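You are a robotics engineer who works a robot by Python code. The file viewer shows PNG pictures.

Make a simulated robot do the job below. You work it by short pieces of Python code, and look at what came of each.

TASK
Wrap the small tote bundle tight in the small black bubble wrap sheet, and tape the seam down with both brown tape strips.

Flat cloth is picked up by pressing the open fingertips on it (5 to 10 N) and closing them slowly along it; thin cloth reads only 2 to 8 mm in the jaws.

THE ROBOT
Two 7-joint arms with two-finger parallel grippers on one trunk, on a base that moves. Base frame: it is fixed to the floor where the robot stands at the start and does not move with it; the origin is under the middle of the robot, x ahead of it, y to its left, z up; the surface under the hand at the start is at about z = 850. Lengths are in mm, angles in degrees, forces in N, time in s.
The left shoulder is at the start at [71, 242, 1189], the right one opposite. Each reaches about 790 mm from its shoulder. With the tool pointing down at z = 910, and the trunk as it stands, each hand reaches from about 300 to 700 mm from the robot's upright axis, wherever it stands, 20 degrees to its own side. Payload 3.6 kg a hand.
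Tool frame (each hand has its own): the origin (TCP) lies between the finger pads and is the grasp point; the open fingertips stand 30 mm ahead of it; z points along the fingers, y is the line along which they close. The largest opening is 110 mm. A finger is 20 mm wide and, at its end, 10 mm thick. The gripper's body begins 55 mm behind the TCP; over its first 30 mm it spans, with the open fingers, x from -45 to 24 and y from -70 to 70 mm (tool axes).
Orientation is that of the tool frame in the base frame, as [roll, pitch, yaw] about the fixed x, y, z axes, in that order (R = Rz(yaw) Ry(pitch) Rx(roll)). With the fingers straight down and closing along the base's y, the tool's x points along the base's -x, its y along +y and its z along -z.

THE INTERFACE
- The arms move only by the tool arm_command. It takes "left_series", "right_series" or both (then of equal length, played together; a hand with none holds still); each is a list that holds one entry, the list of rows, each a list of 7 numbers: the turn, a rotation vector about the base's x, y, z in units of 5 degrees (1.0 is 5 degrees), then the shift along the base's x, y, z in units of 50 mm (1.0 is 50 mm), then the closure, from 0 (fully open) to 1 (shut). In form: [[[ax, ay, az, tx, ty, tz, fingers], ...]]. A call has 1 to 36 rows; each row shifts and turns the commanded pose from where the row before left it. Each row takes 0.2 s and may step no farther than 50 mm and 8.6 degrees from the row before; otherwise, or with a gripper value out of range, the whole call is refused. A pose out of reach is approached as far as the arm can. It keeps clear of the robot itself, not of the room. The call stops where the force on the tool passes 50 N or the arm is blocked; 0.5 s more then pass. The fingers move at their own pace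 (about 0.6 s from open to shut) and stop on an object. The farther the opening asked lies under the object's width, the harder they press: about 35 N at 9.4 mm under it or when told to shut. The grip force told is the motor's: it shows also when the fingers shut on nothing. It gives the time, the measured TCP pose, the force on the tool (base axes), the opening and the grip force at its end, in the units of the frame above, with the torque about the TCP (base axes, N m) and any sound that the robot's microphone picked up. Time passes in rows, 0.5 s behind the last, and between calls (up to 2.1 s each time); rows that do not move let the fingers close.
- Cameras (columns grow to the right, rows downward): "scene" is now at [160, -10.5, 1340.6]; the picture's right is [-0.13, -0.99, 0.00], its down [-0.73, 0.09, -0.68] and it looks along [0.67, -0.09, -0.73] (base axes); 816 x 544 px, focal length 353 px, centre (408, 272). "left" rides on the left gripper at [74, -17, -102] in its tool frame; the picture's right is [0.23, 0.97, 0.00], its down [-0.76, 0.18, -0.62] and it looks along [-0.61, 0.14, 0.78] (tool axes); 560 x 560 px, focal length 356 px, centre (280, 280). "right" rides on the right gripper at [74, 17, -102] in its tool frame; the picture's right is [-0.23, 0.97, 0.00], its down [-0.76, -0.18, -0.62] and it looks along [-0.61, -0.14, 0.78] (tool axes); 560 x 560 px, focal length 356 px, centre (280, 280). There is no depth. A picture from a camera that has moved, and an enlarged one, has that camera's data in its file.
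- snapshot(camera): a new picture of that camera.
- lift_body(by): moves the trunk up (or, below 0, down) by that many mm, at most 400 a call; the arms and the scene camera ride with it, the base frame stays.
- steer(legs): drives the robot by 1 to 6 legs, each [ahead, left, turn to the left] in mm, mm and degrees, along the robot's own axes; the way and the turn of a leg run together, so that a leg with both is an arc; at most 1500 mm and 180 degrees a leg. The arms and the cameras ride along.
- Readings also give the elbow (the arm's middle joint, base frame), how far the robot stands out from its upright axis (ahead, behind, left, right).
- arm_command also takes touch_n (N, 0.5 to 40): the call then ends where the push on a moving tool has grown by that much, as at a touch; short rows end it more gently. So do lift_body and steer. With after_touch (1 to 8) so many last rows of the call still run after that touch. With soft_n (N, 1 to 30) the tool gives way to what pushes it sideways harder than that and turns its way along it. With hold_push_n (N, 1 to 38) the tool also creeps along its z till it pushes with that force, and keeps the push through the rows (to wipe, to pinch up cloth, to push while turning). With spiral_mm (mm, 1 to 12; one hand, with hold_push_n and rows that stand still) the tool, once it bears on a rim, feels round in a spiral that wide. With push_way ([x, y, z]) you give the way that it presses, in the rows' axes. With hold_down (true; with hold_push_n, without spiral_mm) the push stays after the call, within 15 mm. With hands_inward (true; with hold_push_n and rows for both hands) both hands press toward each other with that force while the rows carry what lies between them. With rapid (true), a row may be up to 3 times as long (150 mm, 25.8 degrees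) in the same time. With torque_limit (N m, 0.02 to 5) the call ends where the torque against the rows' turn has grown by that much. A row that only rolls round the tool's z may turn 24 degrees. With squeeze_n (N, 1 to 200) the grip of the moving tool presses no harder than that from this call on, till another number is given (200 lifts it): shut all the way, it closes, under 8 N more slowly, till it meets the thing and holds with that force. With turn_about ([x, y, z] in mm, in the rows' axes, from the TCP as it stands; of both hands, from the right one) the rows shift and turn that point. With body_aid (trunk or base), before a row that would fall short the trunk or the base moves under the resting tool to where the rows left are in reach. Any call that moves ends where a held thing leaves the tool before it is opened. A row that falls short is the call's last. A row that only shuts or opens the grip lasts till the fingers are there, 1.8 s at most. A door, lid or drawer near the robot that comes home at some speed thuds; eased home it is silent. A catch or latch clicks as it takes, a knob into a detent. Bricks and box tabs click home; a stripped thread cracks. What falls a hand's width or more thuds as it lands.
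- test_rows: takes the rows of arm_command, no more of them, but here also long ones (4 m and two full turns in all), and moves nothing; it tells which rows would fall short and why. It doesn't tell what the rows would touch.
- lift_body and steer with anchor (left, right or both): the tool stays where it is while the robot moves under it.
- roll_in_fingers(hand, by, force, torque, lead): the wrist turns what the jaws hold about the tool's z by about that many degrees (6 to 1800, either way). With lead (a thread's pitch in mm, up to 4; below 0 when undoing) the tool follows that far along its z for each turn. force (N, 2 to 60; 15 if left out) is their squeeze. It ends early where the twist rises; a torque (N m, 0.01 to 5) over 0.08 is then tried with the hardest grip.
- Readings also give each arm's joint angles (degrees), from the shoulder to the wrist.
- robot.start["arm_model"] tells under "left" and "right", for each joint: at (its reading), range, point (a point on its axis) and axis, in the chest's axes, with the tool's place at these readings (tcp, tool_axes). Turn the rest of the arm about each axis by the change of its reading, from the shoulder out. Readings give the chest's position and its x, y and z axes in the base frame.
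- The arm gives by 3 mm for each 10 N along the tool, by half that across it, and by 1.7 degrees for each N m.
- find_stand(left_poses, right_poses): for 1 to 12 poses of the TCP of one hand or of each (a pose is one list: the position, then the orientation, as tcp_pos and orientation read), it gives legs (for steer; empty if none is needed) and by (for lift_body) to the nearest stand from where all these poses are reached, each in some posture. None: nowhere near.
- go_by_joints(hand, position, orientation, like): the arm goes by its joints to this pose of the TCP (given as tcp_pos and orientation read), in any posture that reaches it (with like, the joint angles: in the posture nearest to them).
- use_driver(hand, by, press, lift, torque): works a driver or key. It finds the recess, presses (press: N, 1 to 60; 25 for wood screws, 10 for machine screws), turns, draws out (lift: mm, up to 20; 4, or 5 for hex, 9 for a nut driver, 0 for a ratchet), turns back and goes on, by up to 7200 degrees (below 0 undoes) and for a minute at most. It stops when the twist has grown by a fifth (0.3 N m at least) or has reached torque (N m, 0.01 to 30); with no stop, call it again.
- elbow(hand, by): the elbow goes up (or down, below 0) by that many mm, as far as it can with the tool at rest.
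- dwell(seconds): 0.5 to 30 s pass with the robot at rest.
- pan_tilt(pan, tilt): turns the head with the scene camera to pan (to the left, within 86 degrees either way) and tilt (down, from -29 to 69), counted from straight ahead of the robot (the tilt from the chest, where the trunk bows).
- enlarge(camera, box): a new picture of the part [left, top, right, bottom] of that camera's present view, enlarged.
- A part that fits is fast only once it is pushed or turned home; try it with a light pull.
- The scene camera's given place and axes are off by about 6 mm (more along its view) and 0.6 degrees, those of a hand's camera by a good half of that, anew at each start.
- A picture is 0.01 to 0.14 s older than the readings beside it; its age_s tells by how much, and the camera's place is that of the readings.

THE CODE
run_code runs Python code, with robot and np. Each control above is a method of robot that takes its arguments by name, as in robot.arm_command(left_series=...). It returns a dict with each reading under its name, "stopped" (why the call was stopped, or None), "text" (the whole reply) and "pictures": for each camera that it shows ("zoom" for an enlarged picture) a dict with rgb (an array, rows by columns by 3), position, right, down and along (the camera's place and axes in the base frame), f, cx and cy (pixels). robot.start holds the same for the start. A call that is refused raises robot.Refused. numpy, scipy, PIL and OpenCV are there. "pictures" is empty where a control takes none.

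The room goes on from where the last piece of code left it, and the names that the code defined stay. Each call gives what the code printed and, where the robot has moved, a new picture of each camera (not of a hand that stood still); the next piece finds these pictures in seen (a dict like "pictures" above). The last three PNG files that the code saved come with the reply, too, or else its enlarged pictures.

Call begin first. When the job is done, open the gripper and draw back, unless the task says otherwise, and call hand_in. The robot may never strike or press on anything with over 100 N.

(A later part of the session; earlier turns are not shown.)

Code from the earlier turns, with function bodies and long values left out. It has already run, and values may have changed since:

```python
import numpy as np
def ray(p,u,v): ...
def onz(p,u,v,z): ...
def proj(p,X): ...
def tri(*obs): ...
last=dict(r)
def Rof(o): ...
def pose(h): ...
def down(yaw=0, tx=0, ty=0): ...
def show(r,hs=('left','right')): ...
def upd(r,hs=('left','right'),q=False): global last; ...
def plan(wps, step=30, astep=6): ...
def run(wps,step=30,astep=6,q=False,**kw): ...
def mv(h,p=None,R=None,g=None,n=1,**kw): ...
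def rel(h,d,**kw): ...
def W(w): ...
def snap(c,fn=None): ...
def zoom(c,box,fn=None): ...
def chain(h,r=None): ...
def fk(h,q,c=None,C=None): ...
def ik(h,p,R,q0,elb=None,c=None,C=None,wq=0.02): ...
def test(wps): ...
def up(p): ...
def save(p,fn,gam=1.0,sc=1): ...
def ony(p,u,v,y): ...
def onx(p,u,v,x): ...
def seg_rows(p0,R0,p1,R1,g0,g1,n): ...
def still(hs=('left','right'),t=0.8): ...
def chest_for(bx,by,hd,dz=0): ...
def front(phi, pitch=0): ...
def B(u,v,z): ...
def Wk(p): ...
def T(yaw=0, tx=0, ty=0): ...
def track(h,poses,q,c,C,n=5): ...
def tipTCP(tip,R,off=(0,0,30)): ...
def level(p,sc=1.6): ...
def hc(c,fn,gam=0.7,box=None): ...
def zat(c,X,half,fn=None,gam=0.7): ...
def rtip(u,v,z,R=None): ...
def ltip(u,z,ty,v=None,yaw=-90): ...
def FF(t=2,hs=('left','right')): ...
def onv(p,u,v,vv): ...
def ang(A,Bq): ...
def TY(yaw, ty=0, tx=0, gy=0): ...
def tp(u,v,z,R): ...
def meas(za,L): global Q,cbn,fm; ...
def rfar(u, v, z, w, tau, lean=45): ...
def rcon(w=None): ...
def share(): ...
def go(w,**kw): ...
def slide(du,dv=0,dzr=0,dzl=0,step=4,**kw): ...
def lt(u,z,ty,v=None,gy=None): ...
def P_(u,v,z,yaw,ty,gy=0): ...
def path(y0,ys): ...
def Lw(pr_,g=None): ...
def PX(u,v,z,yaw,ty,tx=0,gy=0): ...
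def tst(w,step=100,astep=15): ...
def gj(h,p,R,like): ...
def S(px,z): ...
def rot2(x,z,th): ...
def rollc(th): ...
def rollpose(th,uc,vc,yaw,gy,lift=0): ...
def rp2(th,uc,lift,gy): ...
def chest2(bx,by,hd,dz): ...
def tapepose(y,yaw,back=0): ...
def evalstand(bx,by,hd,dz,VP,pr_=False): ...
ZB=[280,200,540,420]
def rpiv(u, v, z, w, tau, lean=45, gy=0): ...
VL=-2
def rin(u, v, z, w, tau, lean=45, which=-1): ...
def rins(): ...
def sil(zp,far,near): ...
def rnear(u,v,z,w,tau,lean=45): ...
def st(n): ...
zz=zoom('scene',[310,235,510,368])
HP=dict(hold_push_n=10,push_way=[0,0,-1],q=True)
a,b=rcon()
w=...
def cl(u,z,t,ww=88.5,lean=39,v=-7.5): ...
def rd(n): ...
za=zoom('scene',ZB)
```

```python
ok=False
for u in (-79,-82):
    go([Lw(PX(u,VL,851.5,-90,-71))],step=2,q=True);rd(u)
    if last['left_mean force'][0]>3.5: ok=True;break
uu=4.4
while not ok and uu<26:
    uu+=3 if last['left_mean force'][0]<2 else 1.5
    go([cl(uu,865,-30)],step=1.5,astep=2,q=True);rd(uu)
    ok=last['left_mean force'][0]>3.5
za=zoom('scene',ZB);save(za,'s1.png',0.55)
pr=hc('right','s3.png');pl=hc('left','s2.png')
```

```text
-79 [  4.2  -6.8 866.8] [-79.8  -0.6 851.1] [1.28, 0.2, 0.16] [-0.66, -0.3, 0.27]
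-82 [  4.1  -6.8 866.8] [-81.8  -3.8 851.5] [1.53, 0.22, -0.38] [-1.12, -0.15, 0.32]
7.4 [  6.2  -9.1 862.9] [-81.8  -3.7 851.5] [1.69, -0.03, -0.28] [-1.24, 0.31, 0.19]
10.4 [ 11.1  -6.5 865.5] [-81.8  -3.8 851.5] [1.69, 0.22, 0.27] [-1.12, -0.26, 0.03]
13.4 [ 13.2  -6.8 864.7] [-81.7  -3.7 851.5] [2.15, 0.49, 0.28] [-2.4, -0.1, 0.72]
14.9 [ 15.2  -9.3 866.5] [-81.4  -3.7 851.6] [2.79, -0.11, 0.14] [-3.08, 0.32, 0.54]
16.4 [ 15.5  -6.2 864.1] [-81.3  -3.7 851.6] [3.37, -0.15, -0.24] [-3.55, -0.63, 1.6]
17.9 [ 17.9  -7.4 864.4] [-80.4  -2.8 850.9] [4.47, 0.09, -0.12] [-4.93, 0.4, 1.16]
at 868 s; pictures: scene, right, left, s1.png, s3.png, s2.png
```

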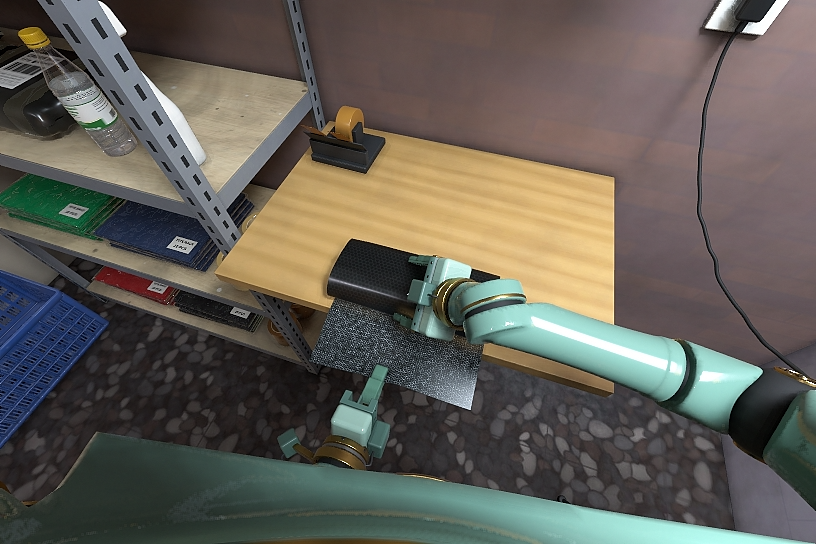

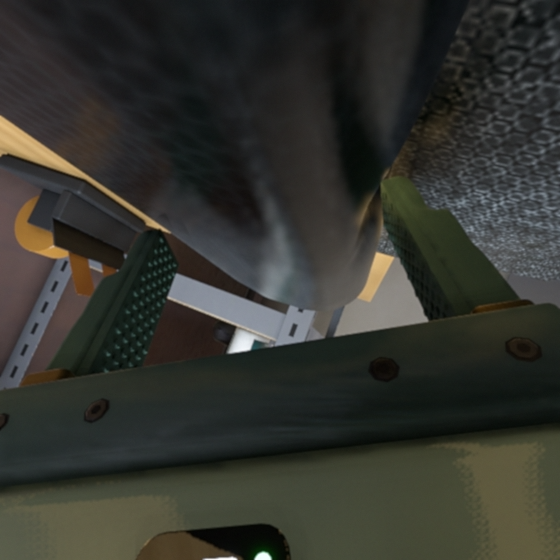

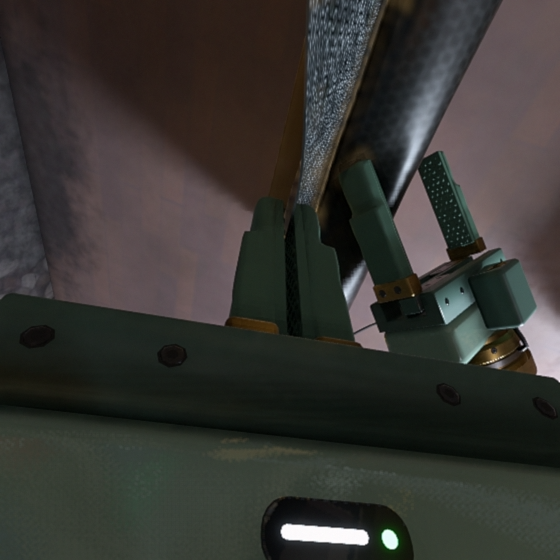

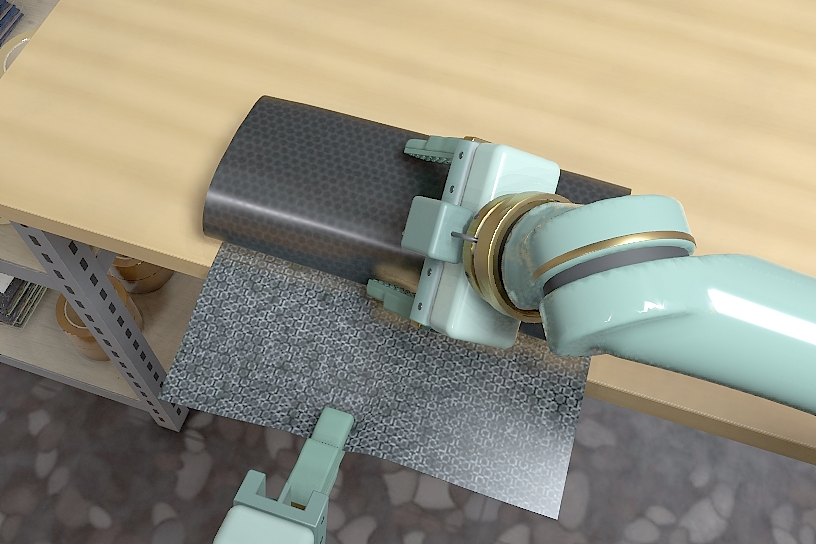

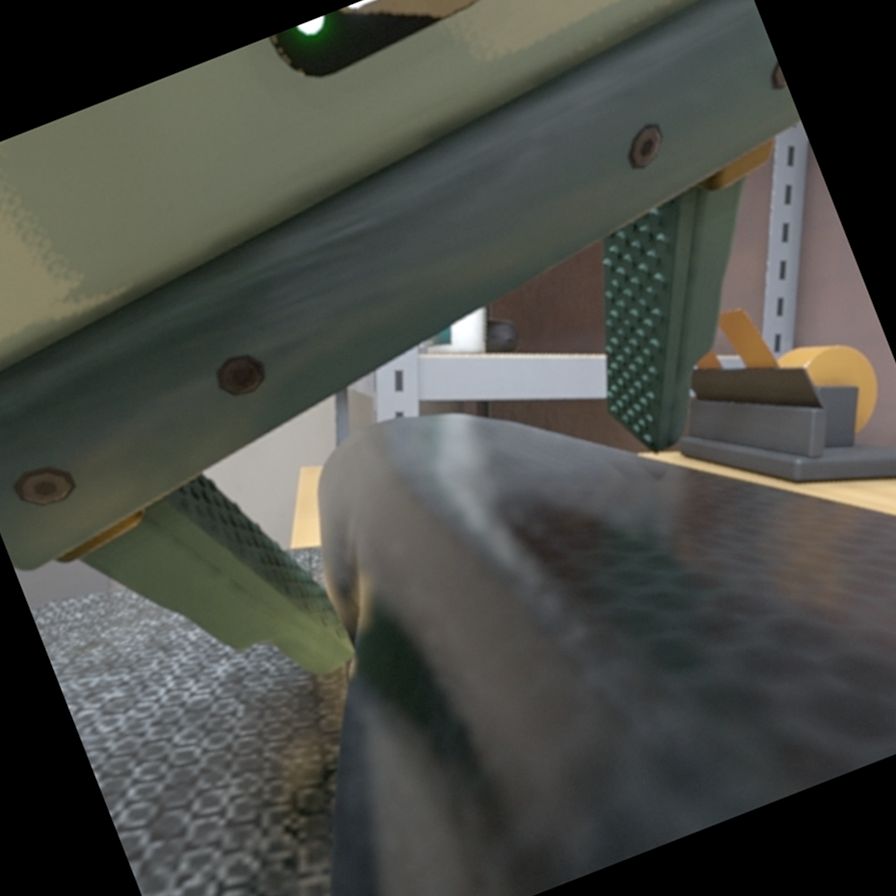

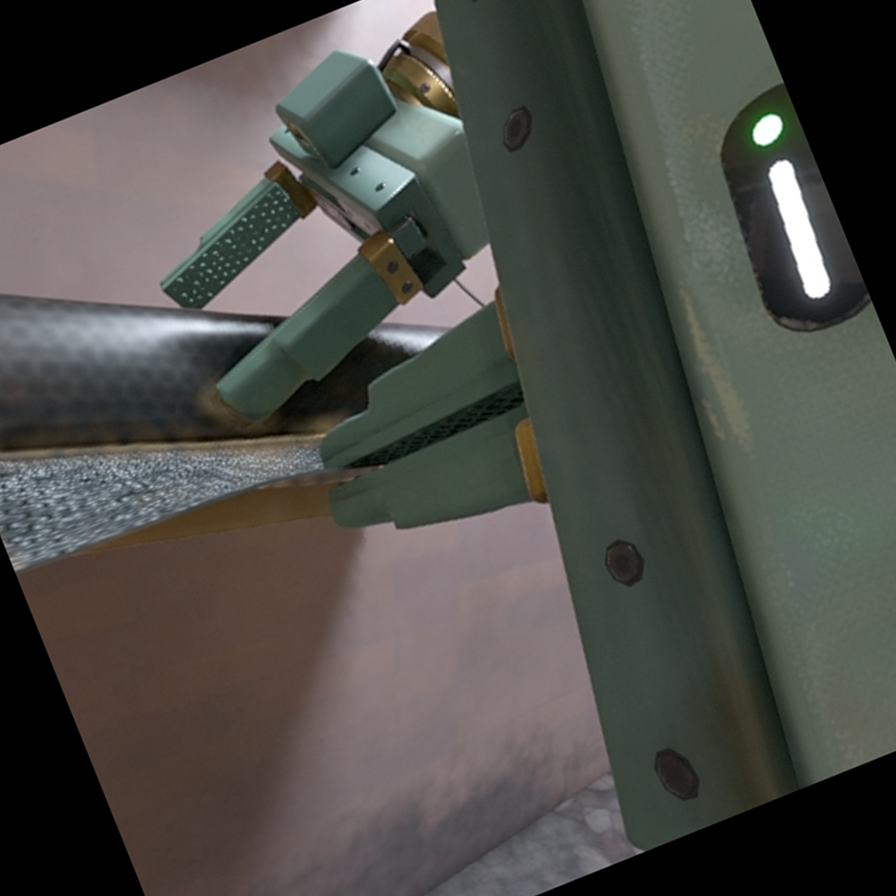

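```python
def cl2(u,z,t,gy,ww=88.7,lean=39,v=-7.5):
    R=TY(90,tx=lean,ty=t,gy=gy);return {'right':(tipTCP(B(u,v,z),R,(9,(ww/2+1),29)),R,None)}
for t,g in ((-27.5,-3),(-26,-4),(-25,-4),(-24,-4)):
    go([cl2(18.2,864.5,t,g)],step=1.5,astep=1.5,q=True);rd(t);print('      far',rins()[0])
    if last['right_mean force'][2]>5: break
pr=hc('right','s3.png')
```

```text
-27.5 [ 17.6  -8.1 864.5] [-80.3  -2.8 850.9] [4.88, 0.15, -0.18] [-4.9, -0.05, 0.98]
      far [ 97.9 -12.3 906.7]
-26 [ 17.4  -7.3 864.4] [-80.3  -2.8 850.9] [4.64, 0.23, 0.01] [-5.08, -0.13, 0.73]
      far [ 98.7 -13.  904.4]
-25 [ 18.8  -7.3 865.7] [-80.3  -2.9 850.9] [5.07, -0.22, 0.23] [-5.13, -0.2, 2.82]
      far [101.2 -12.8 904.3]
-24 [ 18.6  -7.3 866.2] [-80.4  -2.8 850.9] [4.67, -0.18, 0.01] [-4.67, -0.3, 5.65]
      far [101.1 -12.9 903.7]
at 873 s; pictures: scene, right, s3.png
```

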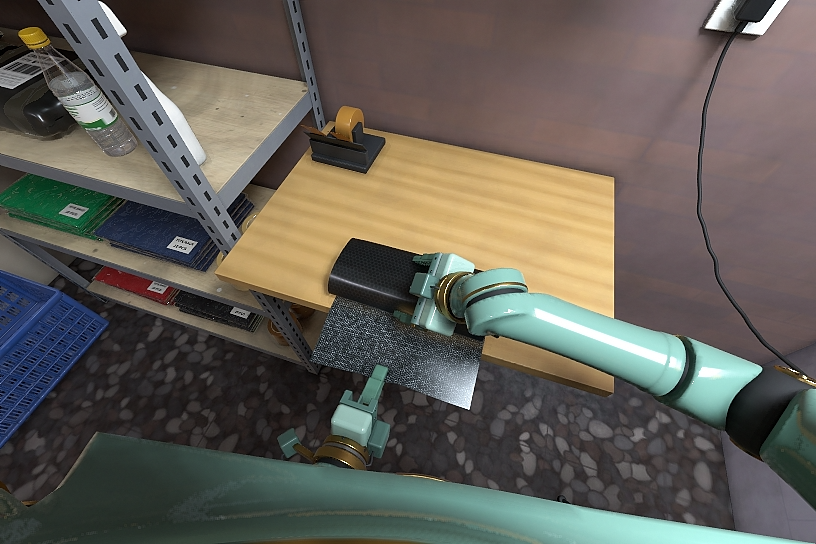

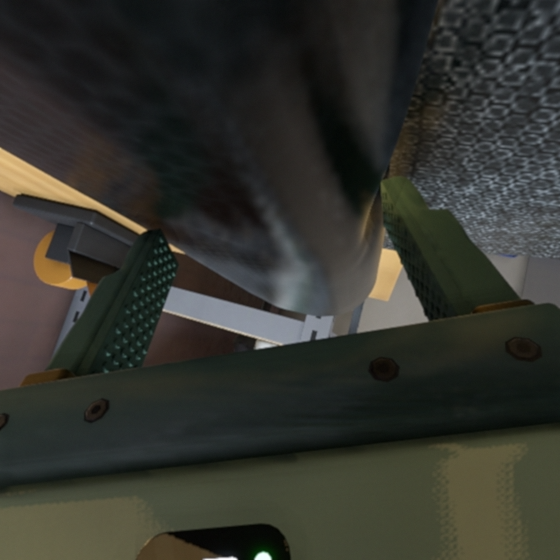

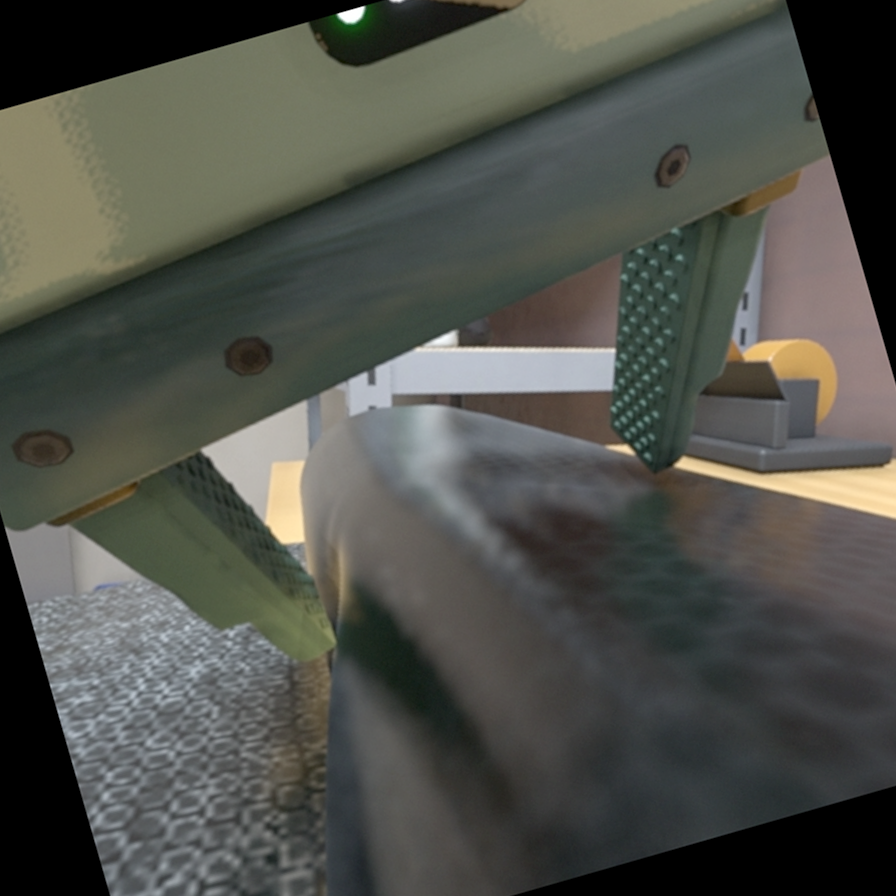

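```python
def cl3(u,z,t,gy,ww,lean=39,v=-7.5):
    R=TY(90,tx=lean,ty=t,gy=gy);return {'right':(tipTCP(B(u,v,z),R,(9,(ww/2+1),29)),R,W(ww))}
go([cl2(18.2,865.5,-29,-4),cl2(18.0,865.5,-33,-12),cl2(17.6,865.5,-36,-22)],step=3,astep=2,q=True);rd('yaw')
w=[dict(cl3(17.6,865.5,-37,-22,ww),n=2) for ww in (84.5,80.5,76.5,72.5)]
go(w,q=True);rd('close');print('      far',rins()[0])
pr=hc('right','s3.png')
za=zoom('scene',ZB);save(za,'s1.png',0.55)
```

```text
yaw [ 18.8  -6.9 864. ] [-80.8  -3.  850.9] [3.35, 0.15, -0.06] [-3.02, -0.32, 0.4]
close [ 16.5  -8.6 865.2] [-80.8  -2.3 850.8] [1.56, -0.44, -0.17] [-1.38, -0.32, 0.45]
      far [ 71.4 -30.8 910. ]
at 880 s; pictures: scene, right, s3.png, s1.png
```

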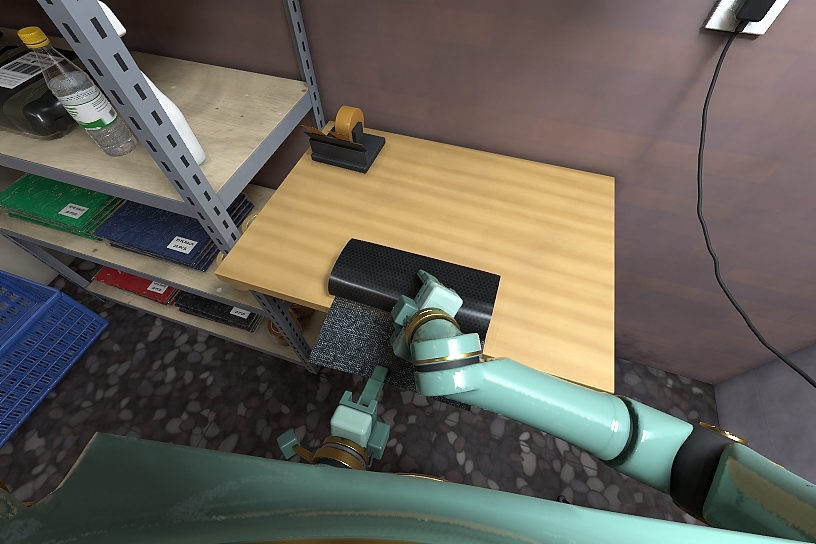

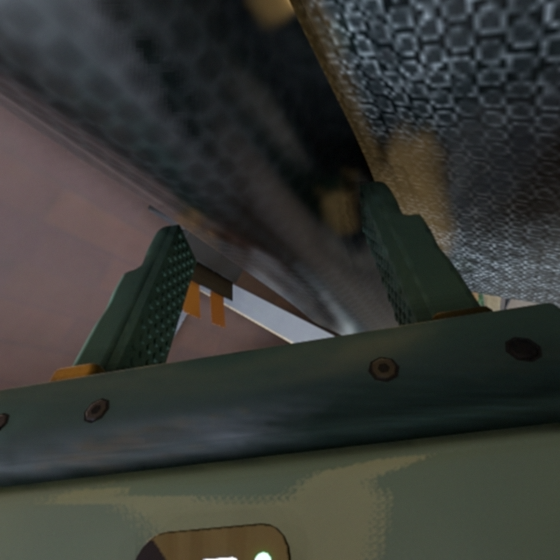

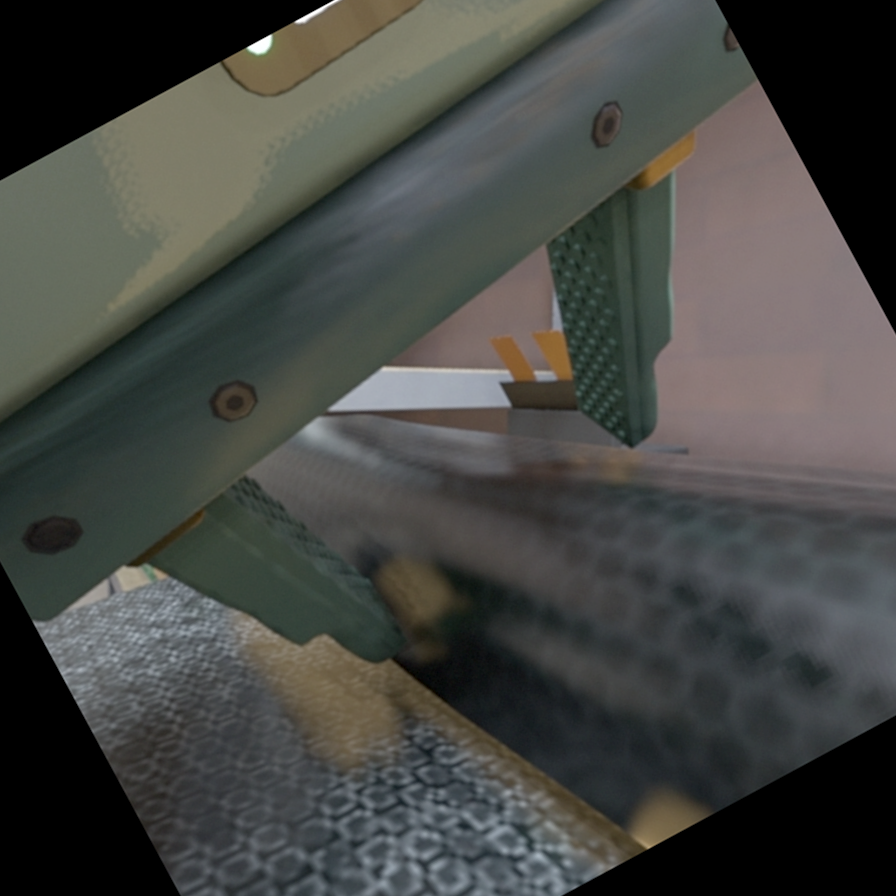

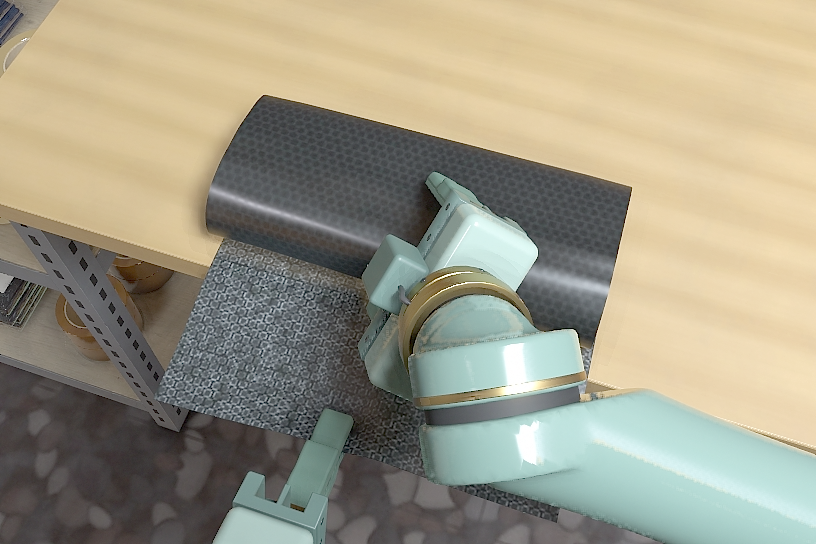

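```python
uu=17.5
while last['left_mean force'][0]<4.2 and uu<28:
    uu+=1.5
    go([cl2(uu,865.5,-36,-22,ww=72.5)],step=1,astep=2,q=True);rd(uu)
for t in (-33,-31.5,-30.5,-29.5,-28.5):
    go([cl2(uu,865.5,t,-22,ww=72.5)],step=1.5,astep=1.5,q=True);rd(t);print('      far',rins()[0])
    if last['right_mean force'][2]>6: break
za=zoom('scene',ZB);save(za,'s1.png',0.55)
```

```text
19.0 [ 18.7  -6.7 865.2] [-80.5  -2.2 850.9] [2.92, 0.23, 0.0] [-3.13, -0.58, 0.46]
20.5 [ 19.7  -8.1 864.9] [-80.5  -2.7 850.6] [3.73, 0.4, -0.62] [-3.52, 0.03, 0.57]
22.0 [ 22.4  -7.5 866. ] [-80.1  -2.6 850.7] [4.38, 0.17, 0.35] [-4.25, -0.13, 0.85]
-33 [ 21.7  -7.5 865.1] [-81.1  -2.7 850.7] [4.58, 0.36, -0.08] [-4.86, -0.06, 0.28]
      far [ 79.8 -30.8 905.9]
-31.5 [ 21.5  -7.3 865. ] [-81.2  -2.7 850.7] [4.34, -0.05, 0.19] [-4.7, -0.67, 1.56]
      far [ 80.2 -31.  904.4]
-30.5 [ 21.9  -6.3 867.2] [-81.2  -2.7 850.7] [4.6, 0.24, -0.34] [-4.33, -0.7, 2.06]
      far [ 81.7 -30.3 905. ]
-29.5 [ 22.3  -6.5 867. ] [-81.3  -2.7 850.7] [4.34, -0.12, -0.44] [-4.96, 0.86, 4.99]
      far [ 82.3 -30.9 904.1]
-28.5 [ 22.3  -9.  867.9] [-81.5  -2.7 850.9] [4.93, 0.0, 0.0] [-4.27, 1.67, 11.09]
      far [ 82.8 -33.9 904.1]
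at 891 s; pictures: scene, right, s1.png
```

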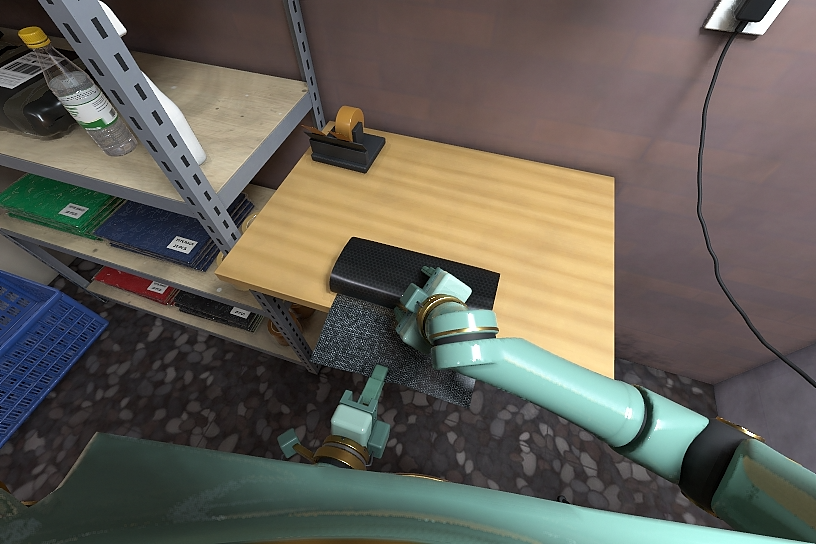

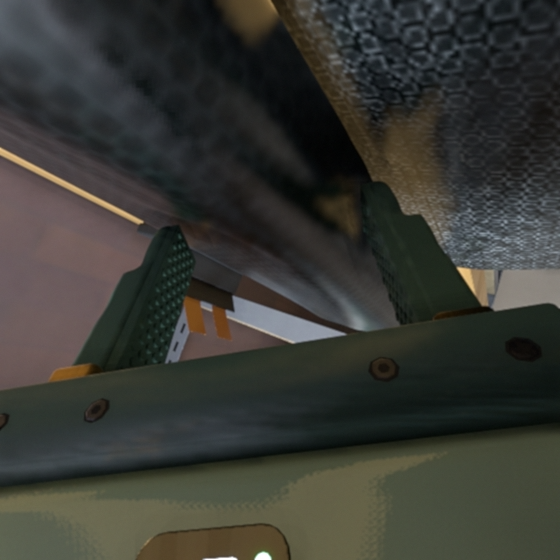

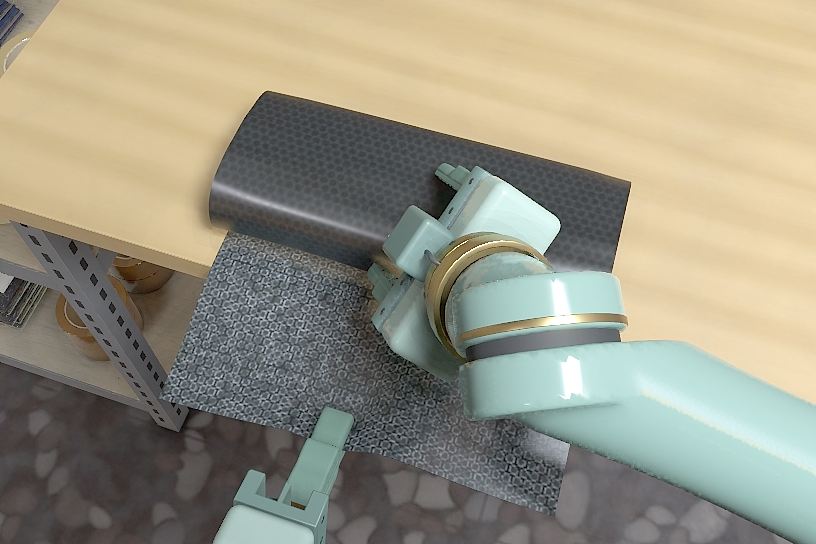

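```python
HP=dict(hold_push_n=12,push_way=[0,0,-1],q=True)
a=rins()[0];wv=last['right_grip_width']
def fi(t,gy,lean):
    R=TY(90,tx=lean,ty=t,gy=gy);return {'right':(tipTCP(B(*a,),R,(9,-(wv/2+1),29)),R,None)}
w=[fi(-22,-21,40),fi(-15,-14,42),fi(-8,-6,44),fi(0,0,45)]
o=a+[7,0,0]
w+=[{'right':(rfar(*o,wv,t)[0],rfar(*o,wv,t)[1],None)} for t in (4,8)]
go(w,astep=3,step=6,**HP);st('rock')
o,b=rcon()
w=[{'right':rfar(*o,ww,8),'n':1} for ww in np.linspace(wv,0,21)[1:]]+[{'right':(None,None,None),'n':2}]+[{'right':rfar(*o,0,t,lean=l)} for t,l in ((16,46),(24,48),(30,50))]
go(w,astep=3,step=6,hold_down=True,**HP);st('shut')
za=zoom('scene',ZB);save(za,'s1.png',0.55)
pr=hc('right','s3.png');pl=hc('left','s2.png')
```

```text
rock (array([ 90.7, -33.8, 903.8]), array([  3.9, -34.5, 914.7])) 71.5 [3.95, -0.53, -0.04] [-1.3, 0.74, 15.26]
shut (array([ 89.6, -33.9, 902.4]), array([ 76. , -33.9, 910.8])) 0.0 [0.16, -0.05, 0.16] [-2.34, -0.05, 13.28]
at 902 s; pictures: scene, right, s1.png, s3.png, s2.png
```

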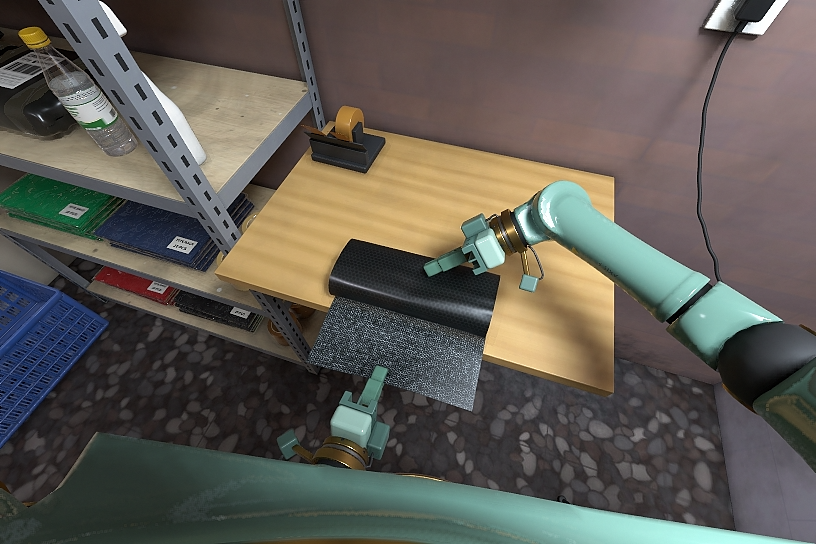

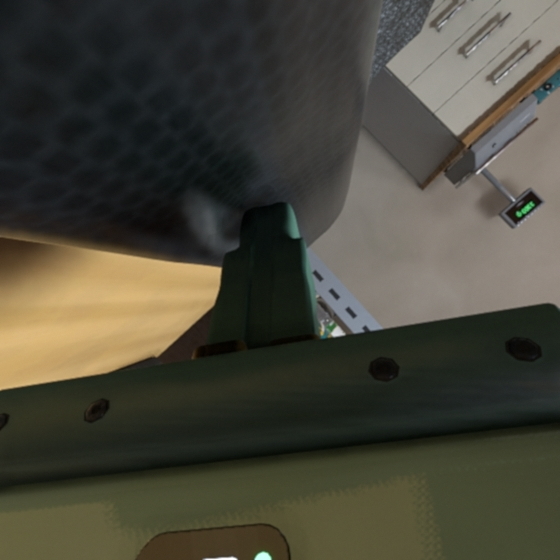

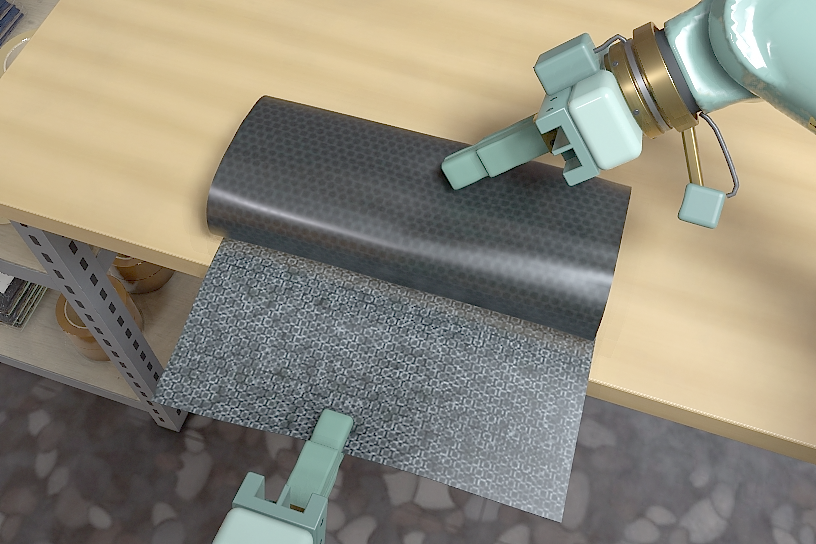

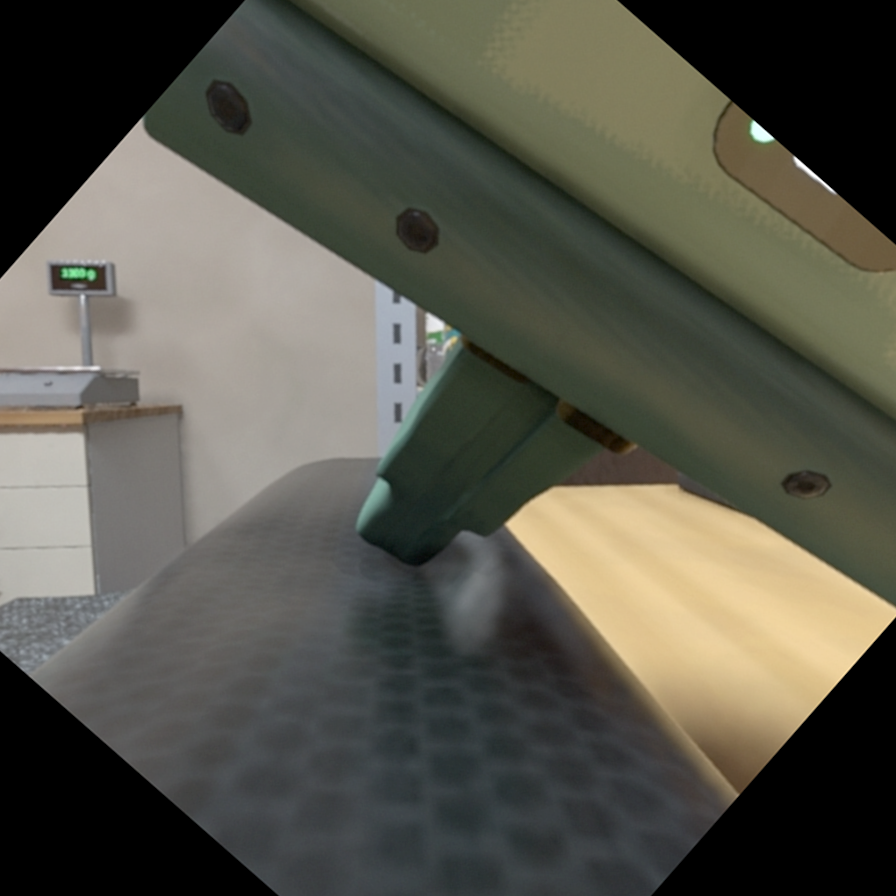

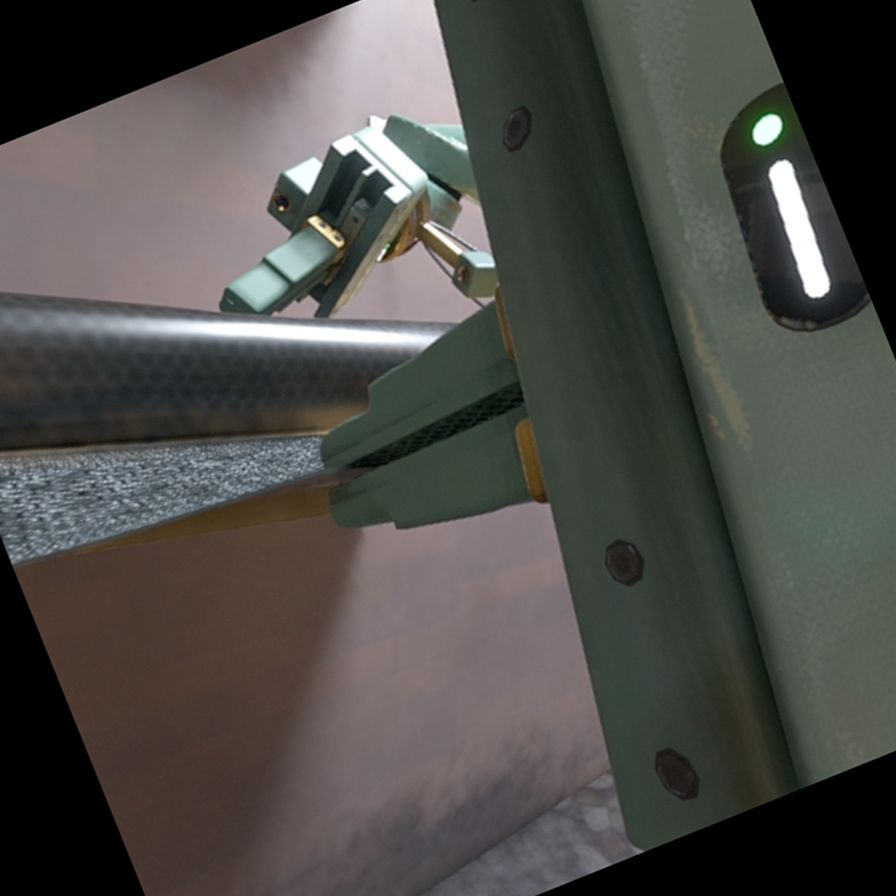

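```python
sil(za,[(264,96),(631,187)],[(208,233),(597,338)])
print('tail at table edge',S((205,278),850),S((589,381),850),'tail root',S((223,240),851),S((595,342),851))
def lf(u,z,ty,v=-2.5,gy=0): return Lw(PX(u,v,z,-90,ty,0,gy))
F1=[lf(-79,868,-64),lf(-72.5,888,-55),lf(-62,909,-47),lf(-47,928,-38),lf(-31,941,-28),lf(-14,949.5,-18),lf(2,954,-10),lf(17.5,955,-3)]
F2=[lf(31,953.5,4),lf(43,949.5,10),lf(60,938,18),lf(70,923,22),lf(73,910,22)]
tst(F1+F2)
go(F1,step=8,astep=4);st('up');print(last['left_joint angles'])
za=zoom('scene',ZB);save(za,'s1.png',0.55)
pr=hc('right','s3.png');pl=hc('left','s2.png')
```

```text
far [125.6 130.  897. ] [ 129.4 -146.1  897. ] 0.8 near [ 15.8 129.6 872. ] [  22.2 -147.5  872. ] 1.3
tail at table edge [ -8.2 125.1 850. ] [   1.  -150.3  850. ] tail root [ 23.9 125.6 851. ] [  29.2 -148.6  851. ]
13 left hand would fall short: row 1, 2, 3, 4, 5, 6, 7, 8, 9, 10, 11, 12, 13 (row 1: the arm would meet the robot's body; short by 10.0 mm and 3.0 degrees; another posture of the arm reaches the last pose; with body_aid the robot looks for a place from which the rows are in reach)
0 1; 1 2; 2 3; 3 4; 4 5; 5 6; 6 7; 7 8; 8 9; 9 10; 10 11; 11 12; 12 13; 
left hand would fall short: row 1, 2, 3, 4, 5, 6, 7, 8 (row 1: the arm would meet the robot's body; short by 10.0 mm and 3.0 degrees; another posture of the arm reaches the last pose; with body_aid the robot looks for a place from which the rows are in reach)
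Traceback (most recent call last):
  File "code173", line 7, in <module>
    go(F1,step=8,astep=4);st('up');print(last['left_joint angles'])
    ~~^^^^^^^^^^^^^^^^^^^
  File "code90", line 3, in go
    if not test(w): raise RuntimeError('rows would fall short')
                    ^^^^^^^^^^^^^^^^^^^^^^^^^^^^^^^^^^^^^^^^^^^
RuntimeError: rows would fall short
at 902 s; pictures: scene
```

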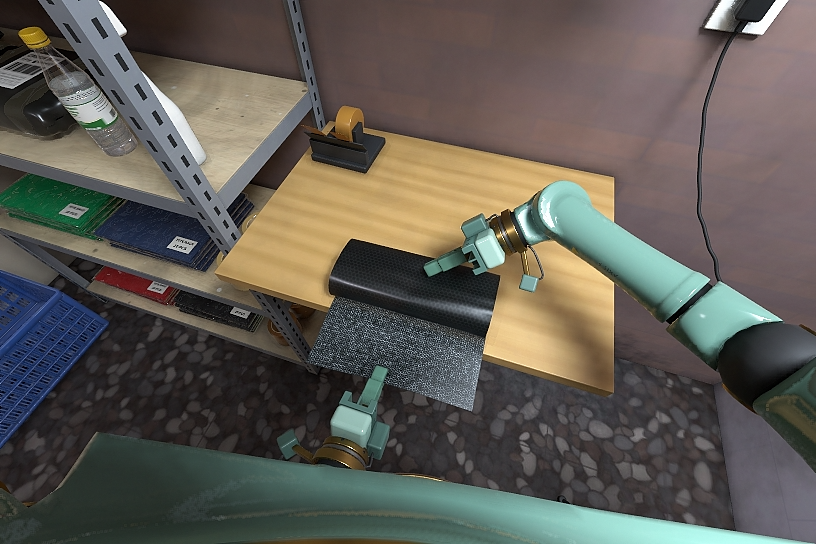

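```python
print(last['left_joint angles'],last['left_elbow'],chain('left')[5].round())
def okp(w):
    rows=plan(w,100,15);t=robot.test_rows(**{h+'_series':[rows[h]] for h in rows})['text'];return t[:150]
opts={'flat':[lf(-78,870,-74),lf(-70,890,-76),lf(-58,910,-76),lf(-42,928,-70),lf(-26,940,-55),lf(-10,948,-35),lf(17,955,-8)],
 'fwd':[lf(-68,865,-68),lf(-52,885,-60),lf(-38,905,-50),lf(-24,925,-38),lf(-8,942,-24),lf(17,955,-5)],
 'steep':[lf(-74,856,-60),lf(-66,868,-45),lf(-55,890,-35),lf(-40,915,-28),lf(-20,940,-18),lf(17,955,-3)],
 'fwd2':[lf(-60,865,-70),lf(-42,885,-66),lf(-26,905,-58),lf(-12,925,-44),lf(0,942,-26),lf(17,953,-5)]}
for k,w in opts.items(): print(k,okp(w))
```

```text
[-1.2, 33.3, -75.0, 116.2, -48.2, -77.9, 22.0] [-46.7, 118.7, 990.1] [  75. -135.  924.]
flat left hand would fall short: row 3, 4, 5, 6, 7, 8, 9 (row 3: the arm would meet the robot's body; short by 23.0 mm and 0.0 degrees; another posture of 
fwd left hand would fall short: row 2, 3, 4, 5, 6, 7 (row 2: the arm would meet the robot's body; short by 19.0 mm and 5.0 degrees; another posture of the
steep left hand would fall short: row 2, 3, 4, 5, 6 (row 2: the arm would meet the robot's body; short by 22.0 mm and 16.0 degrees; another posture of the a
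fwd2 left hand would fall short: row 3, 4, 5, 6, 7, 8 (row 3: the arm would meet the robot's body; short by 23.0 mm and 6.0 degrees; another posture of the
at 902 s; pictures: scene
```

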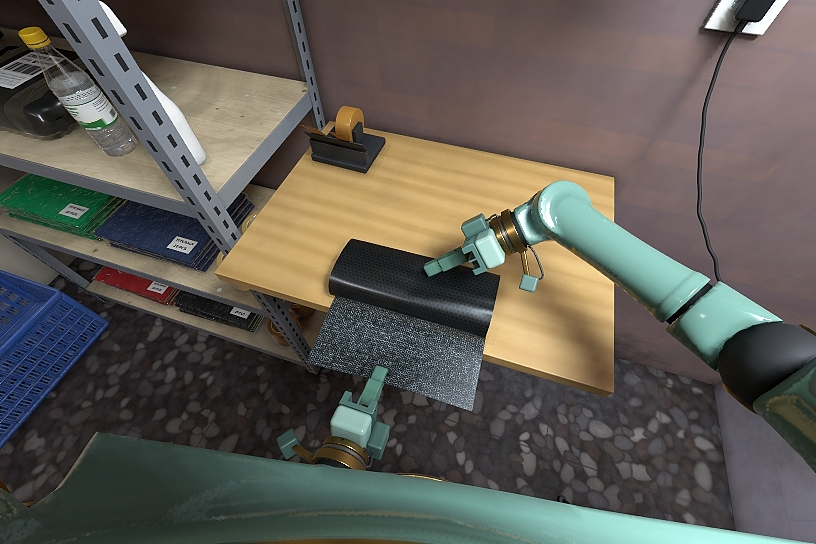

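```python
import re
def wr(u,z,ty):
    return lf(u-220*np.sin(np.radians(ty)),z-220*np.cos(np.radians(ty)),ty)
for z,ty in ((980,-60),(1010,-55),(1040,-50),(1070,-45),(1100,-40),(1130,-35)):
    w=[wr(-120,925,-65),wr(-110,z,ty),wr(-200,z,ty),wr(-290,z,ty)]
    rows=plan(w,200,30);t=robot.test_rows(left_series=[rows['left']])['text']
    print(z,len(rows['left']),t[:160])
```

```text
980 4 left hand would fall short: row 4 (row 4: the arm would meet the robot's body; short by 49.0 mm and 0.0 degrees; the last pose is in reach with the trunk moved 
1010 4 left hand would fall short: row 4 (row 4: the arm would meet the robot's body; short by 86.0 mm and 0.0 degrees; the last pose is in reach with the trunk moved 
1040 4 left hand would fall short: row 3, 4 (row 3: the arm would meet the robot's body; short by 16.0 mm and 0.0 degrees; the last pose is in reach with the trunk mov
1070 4 left hand would fall short: row 3, 4 (row 3: the arm would meet the robot's body; short by 27.0 mm and 0.0 degrees; the last pose is in reach with the trunk mov
1100 4 left hand would fall short: row 3, 4 (row 3: the arm would meet the robot's body; short by 31.0 mm and 0.0 degrees; the last pose is in reach with the trunk mov
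1130 4 left hand would fall short: row 3, 4 (row 3: the arm would meet the robot's body; short by 33.0 mm and 0.0 degrees; the last pose is in reach with the trunk mov
at 902 s; pictures: scene
```

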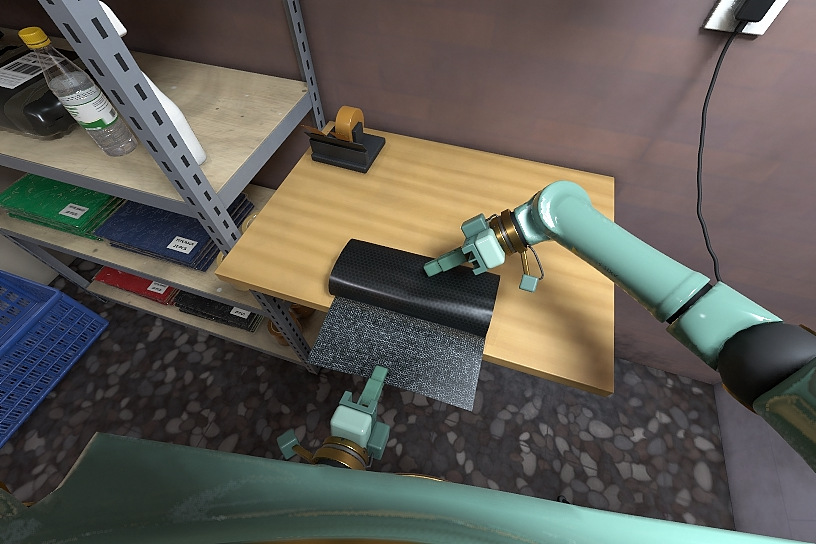

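```python
F0=[lf(-78,841,-65),lf(-74,835,-57),lf(-70,833,-47),lf(-65,833,-36.5),lf(-66,848,-29.5),lf(-66,872,-26),lf(-61,900,-25)]
F1=[lf(-46,926,-21),lf(-31,940,-17),lf(-14,949,-12),lf(2,953.5,-7),lf(17.5,955,-2)]
tst(F0+F1+F2)
```

```text
17 every row is in reach
0 1; 1 2; 2 3; 3 4; 4 5; 5 6; 6 7; 7 8; 8 9; 9 10; 10 11; 11 12; 12 13; 13 14; 14 15; 15 16; 16 17;
at 902 s; pictures: scene
```

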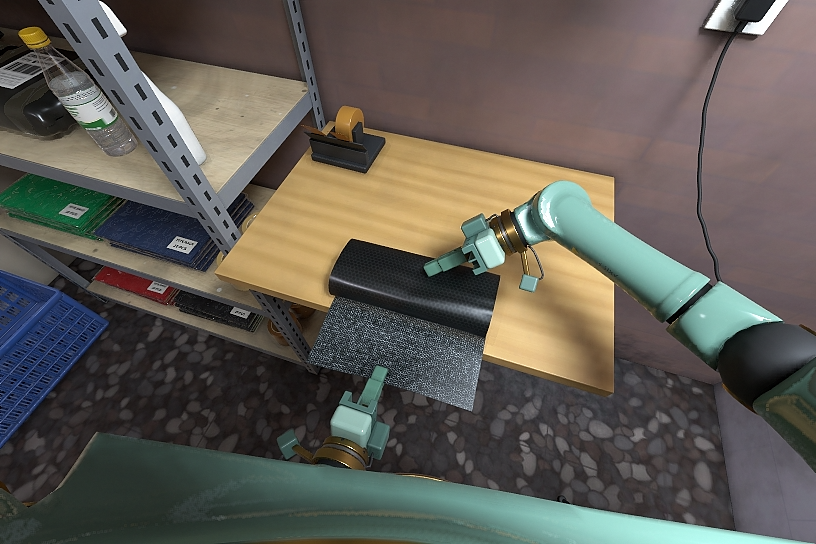

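```python
go(F0,step=6,astep=3);st('F0');print(last['left_joint angles'],last['left_elbow'])
za=zoom('scene',ZB);save(za,'s1.png',0.55)
pr=hc('right','s3.png');pl=hc('left','s2.png')
```

```text
t 909.1 stopped None
  left pos [293.5, -125.7, 926.5] ori [154.9, -0.1, 92.2] F [0.1, -0.6, -0.1] w 2.0 gf 34.7 elb [57.5, 81.6, 972.7]
F0 (array([ 90.3, -32.9, 902. ]), array([ 76.6, -33. , 910.4])) 0.0 [-0.11, -0.14, -0.11] [-2.36, 0.08, 12.54]
[15.0, 20.7, -55.3, 134.8, 51.7, -134.7, 9.1] [57.5, 81.6, 972.7]
at 910 s; pictures: scene, left, s1.png, s3.png, s2.png
```

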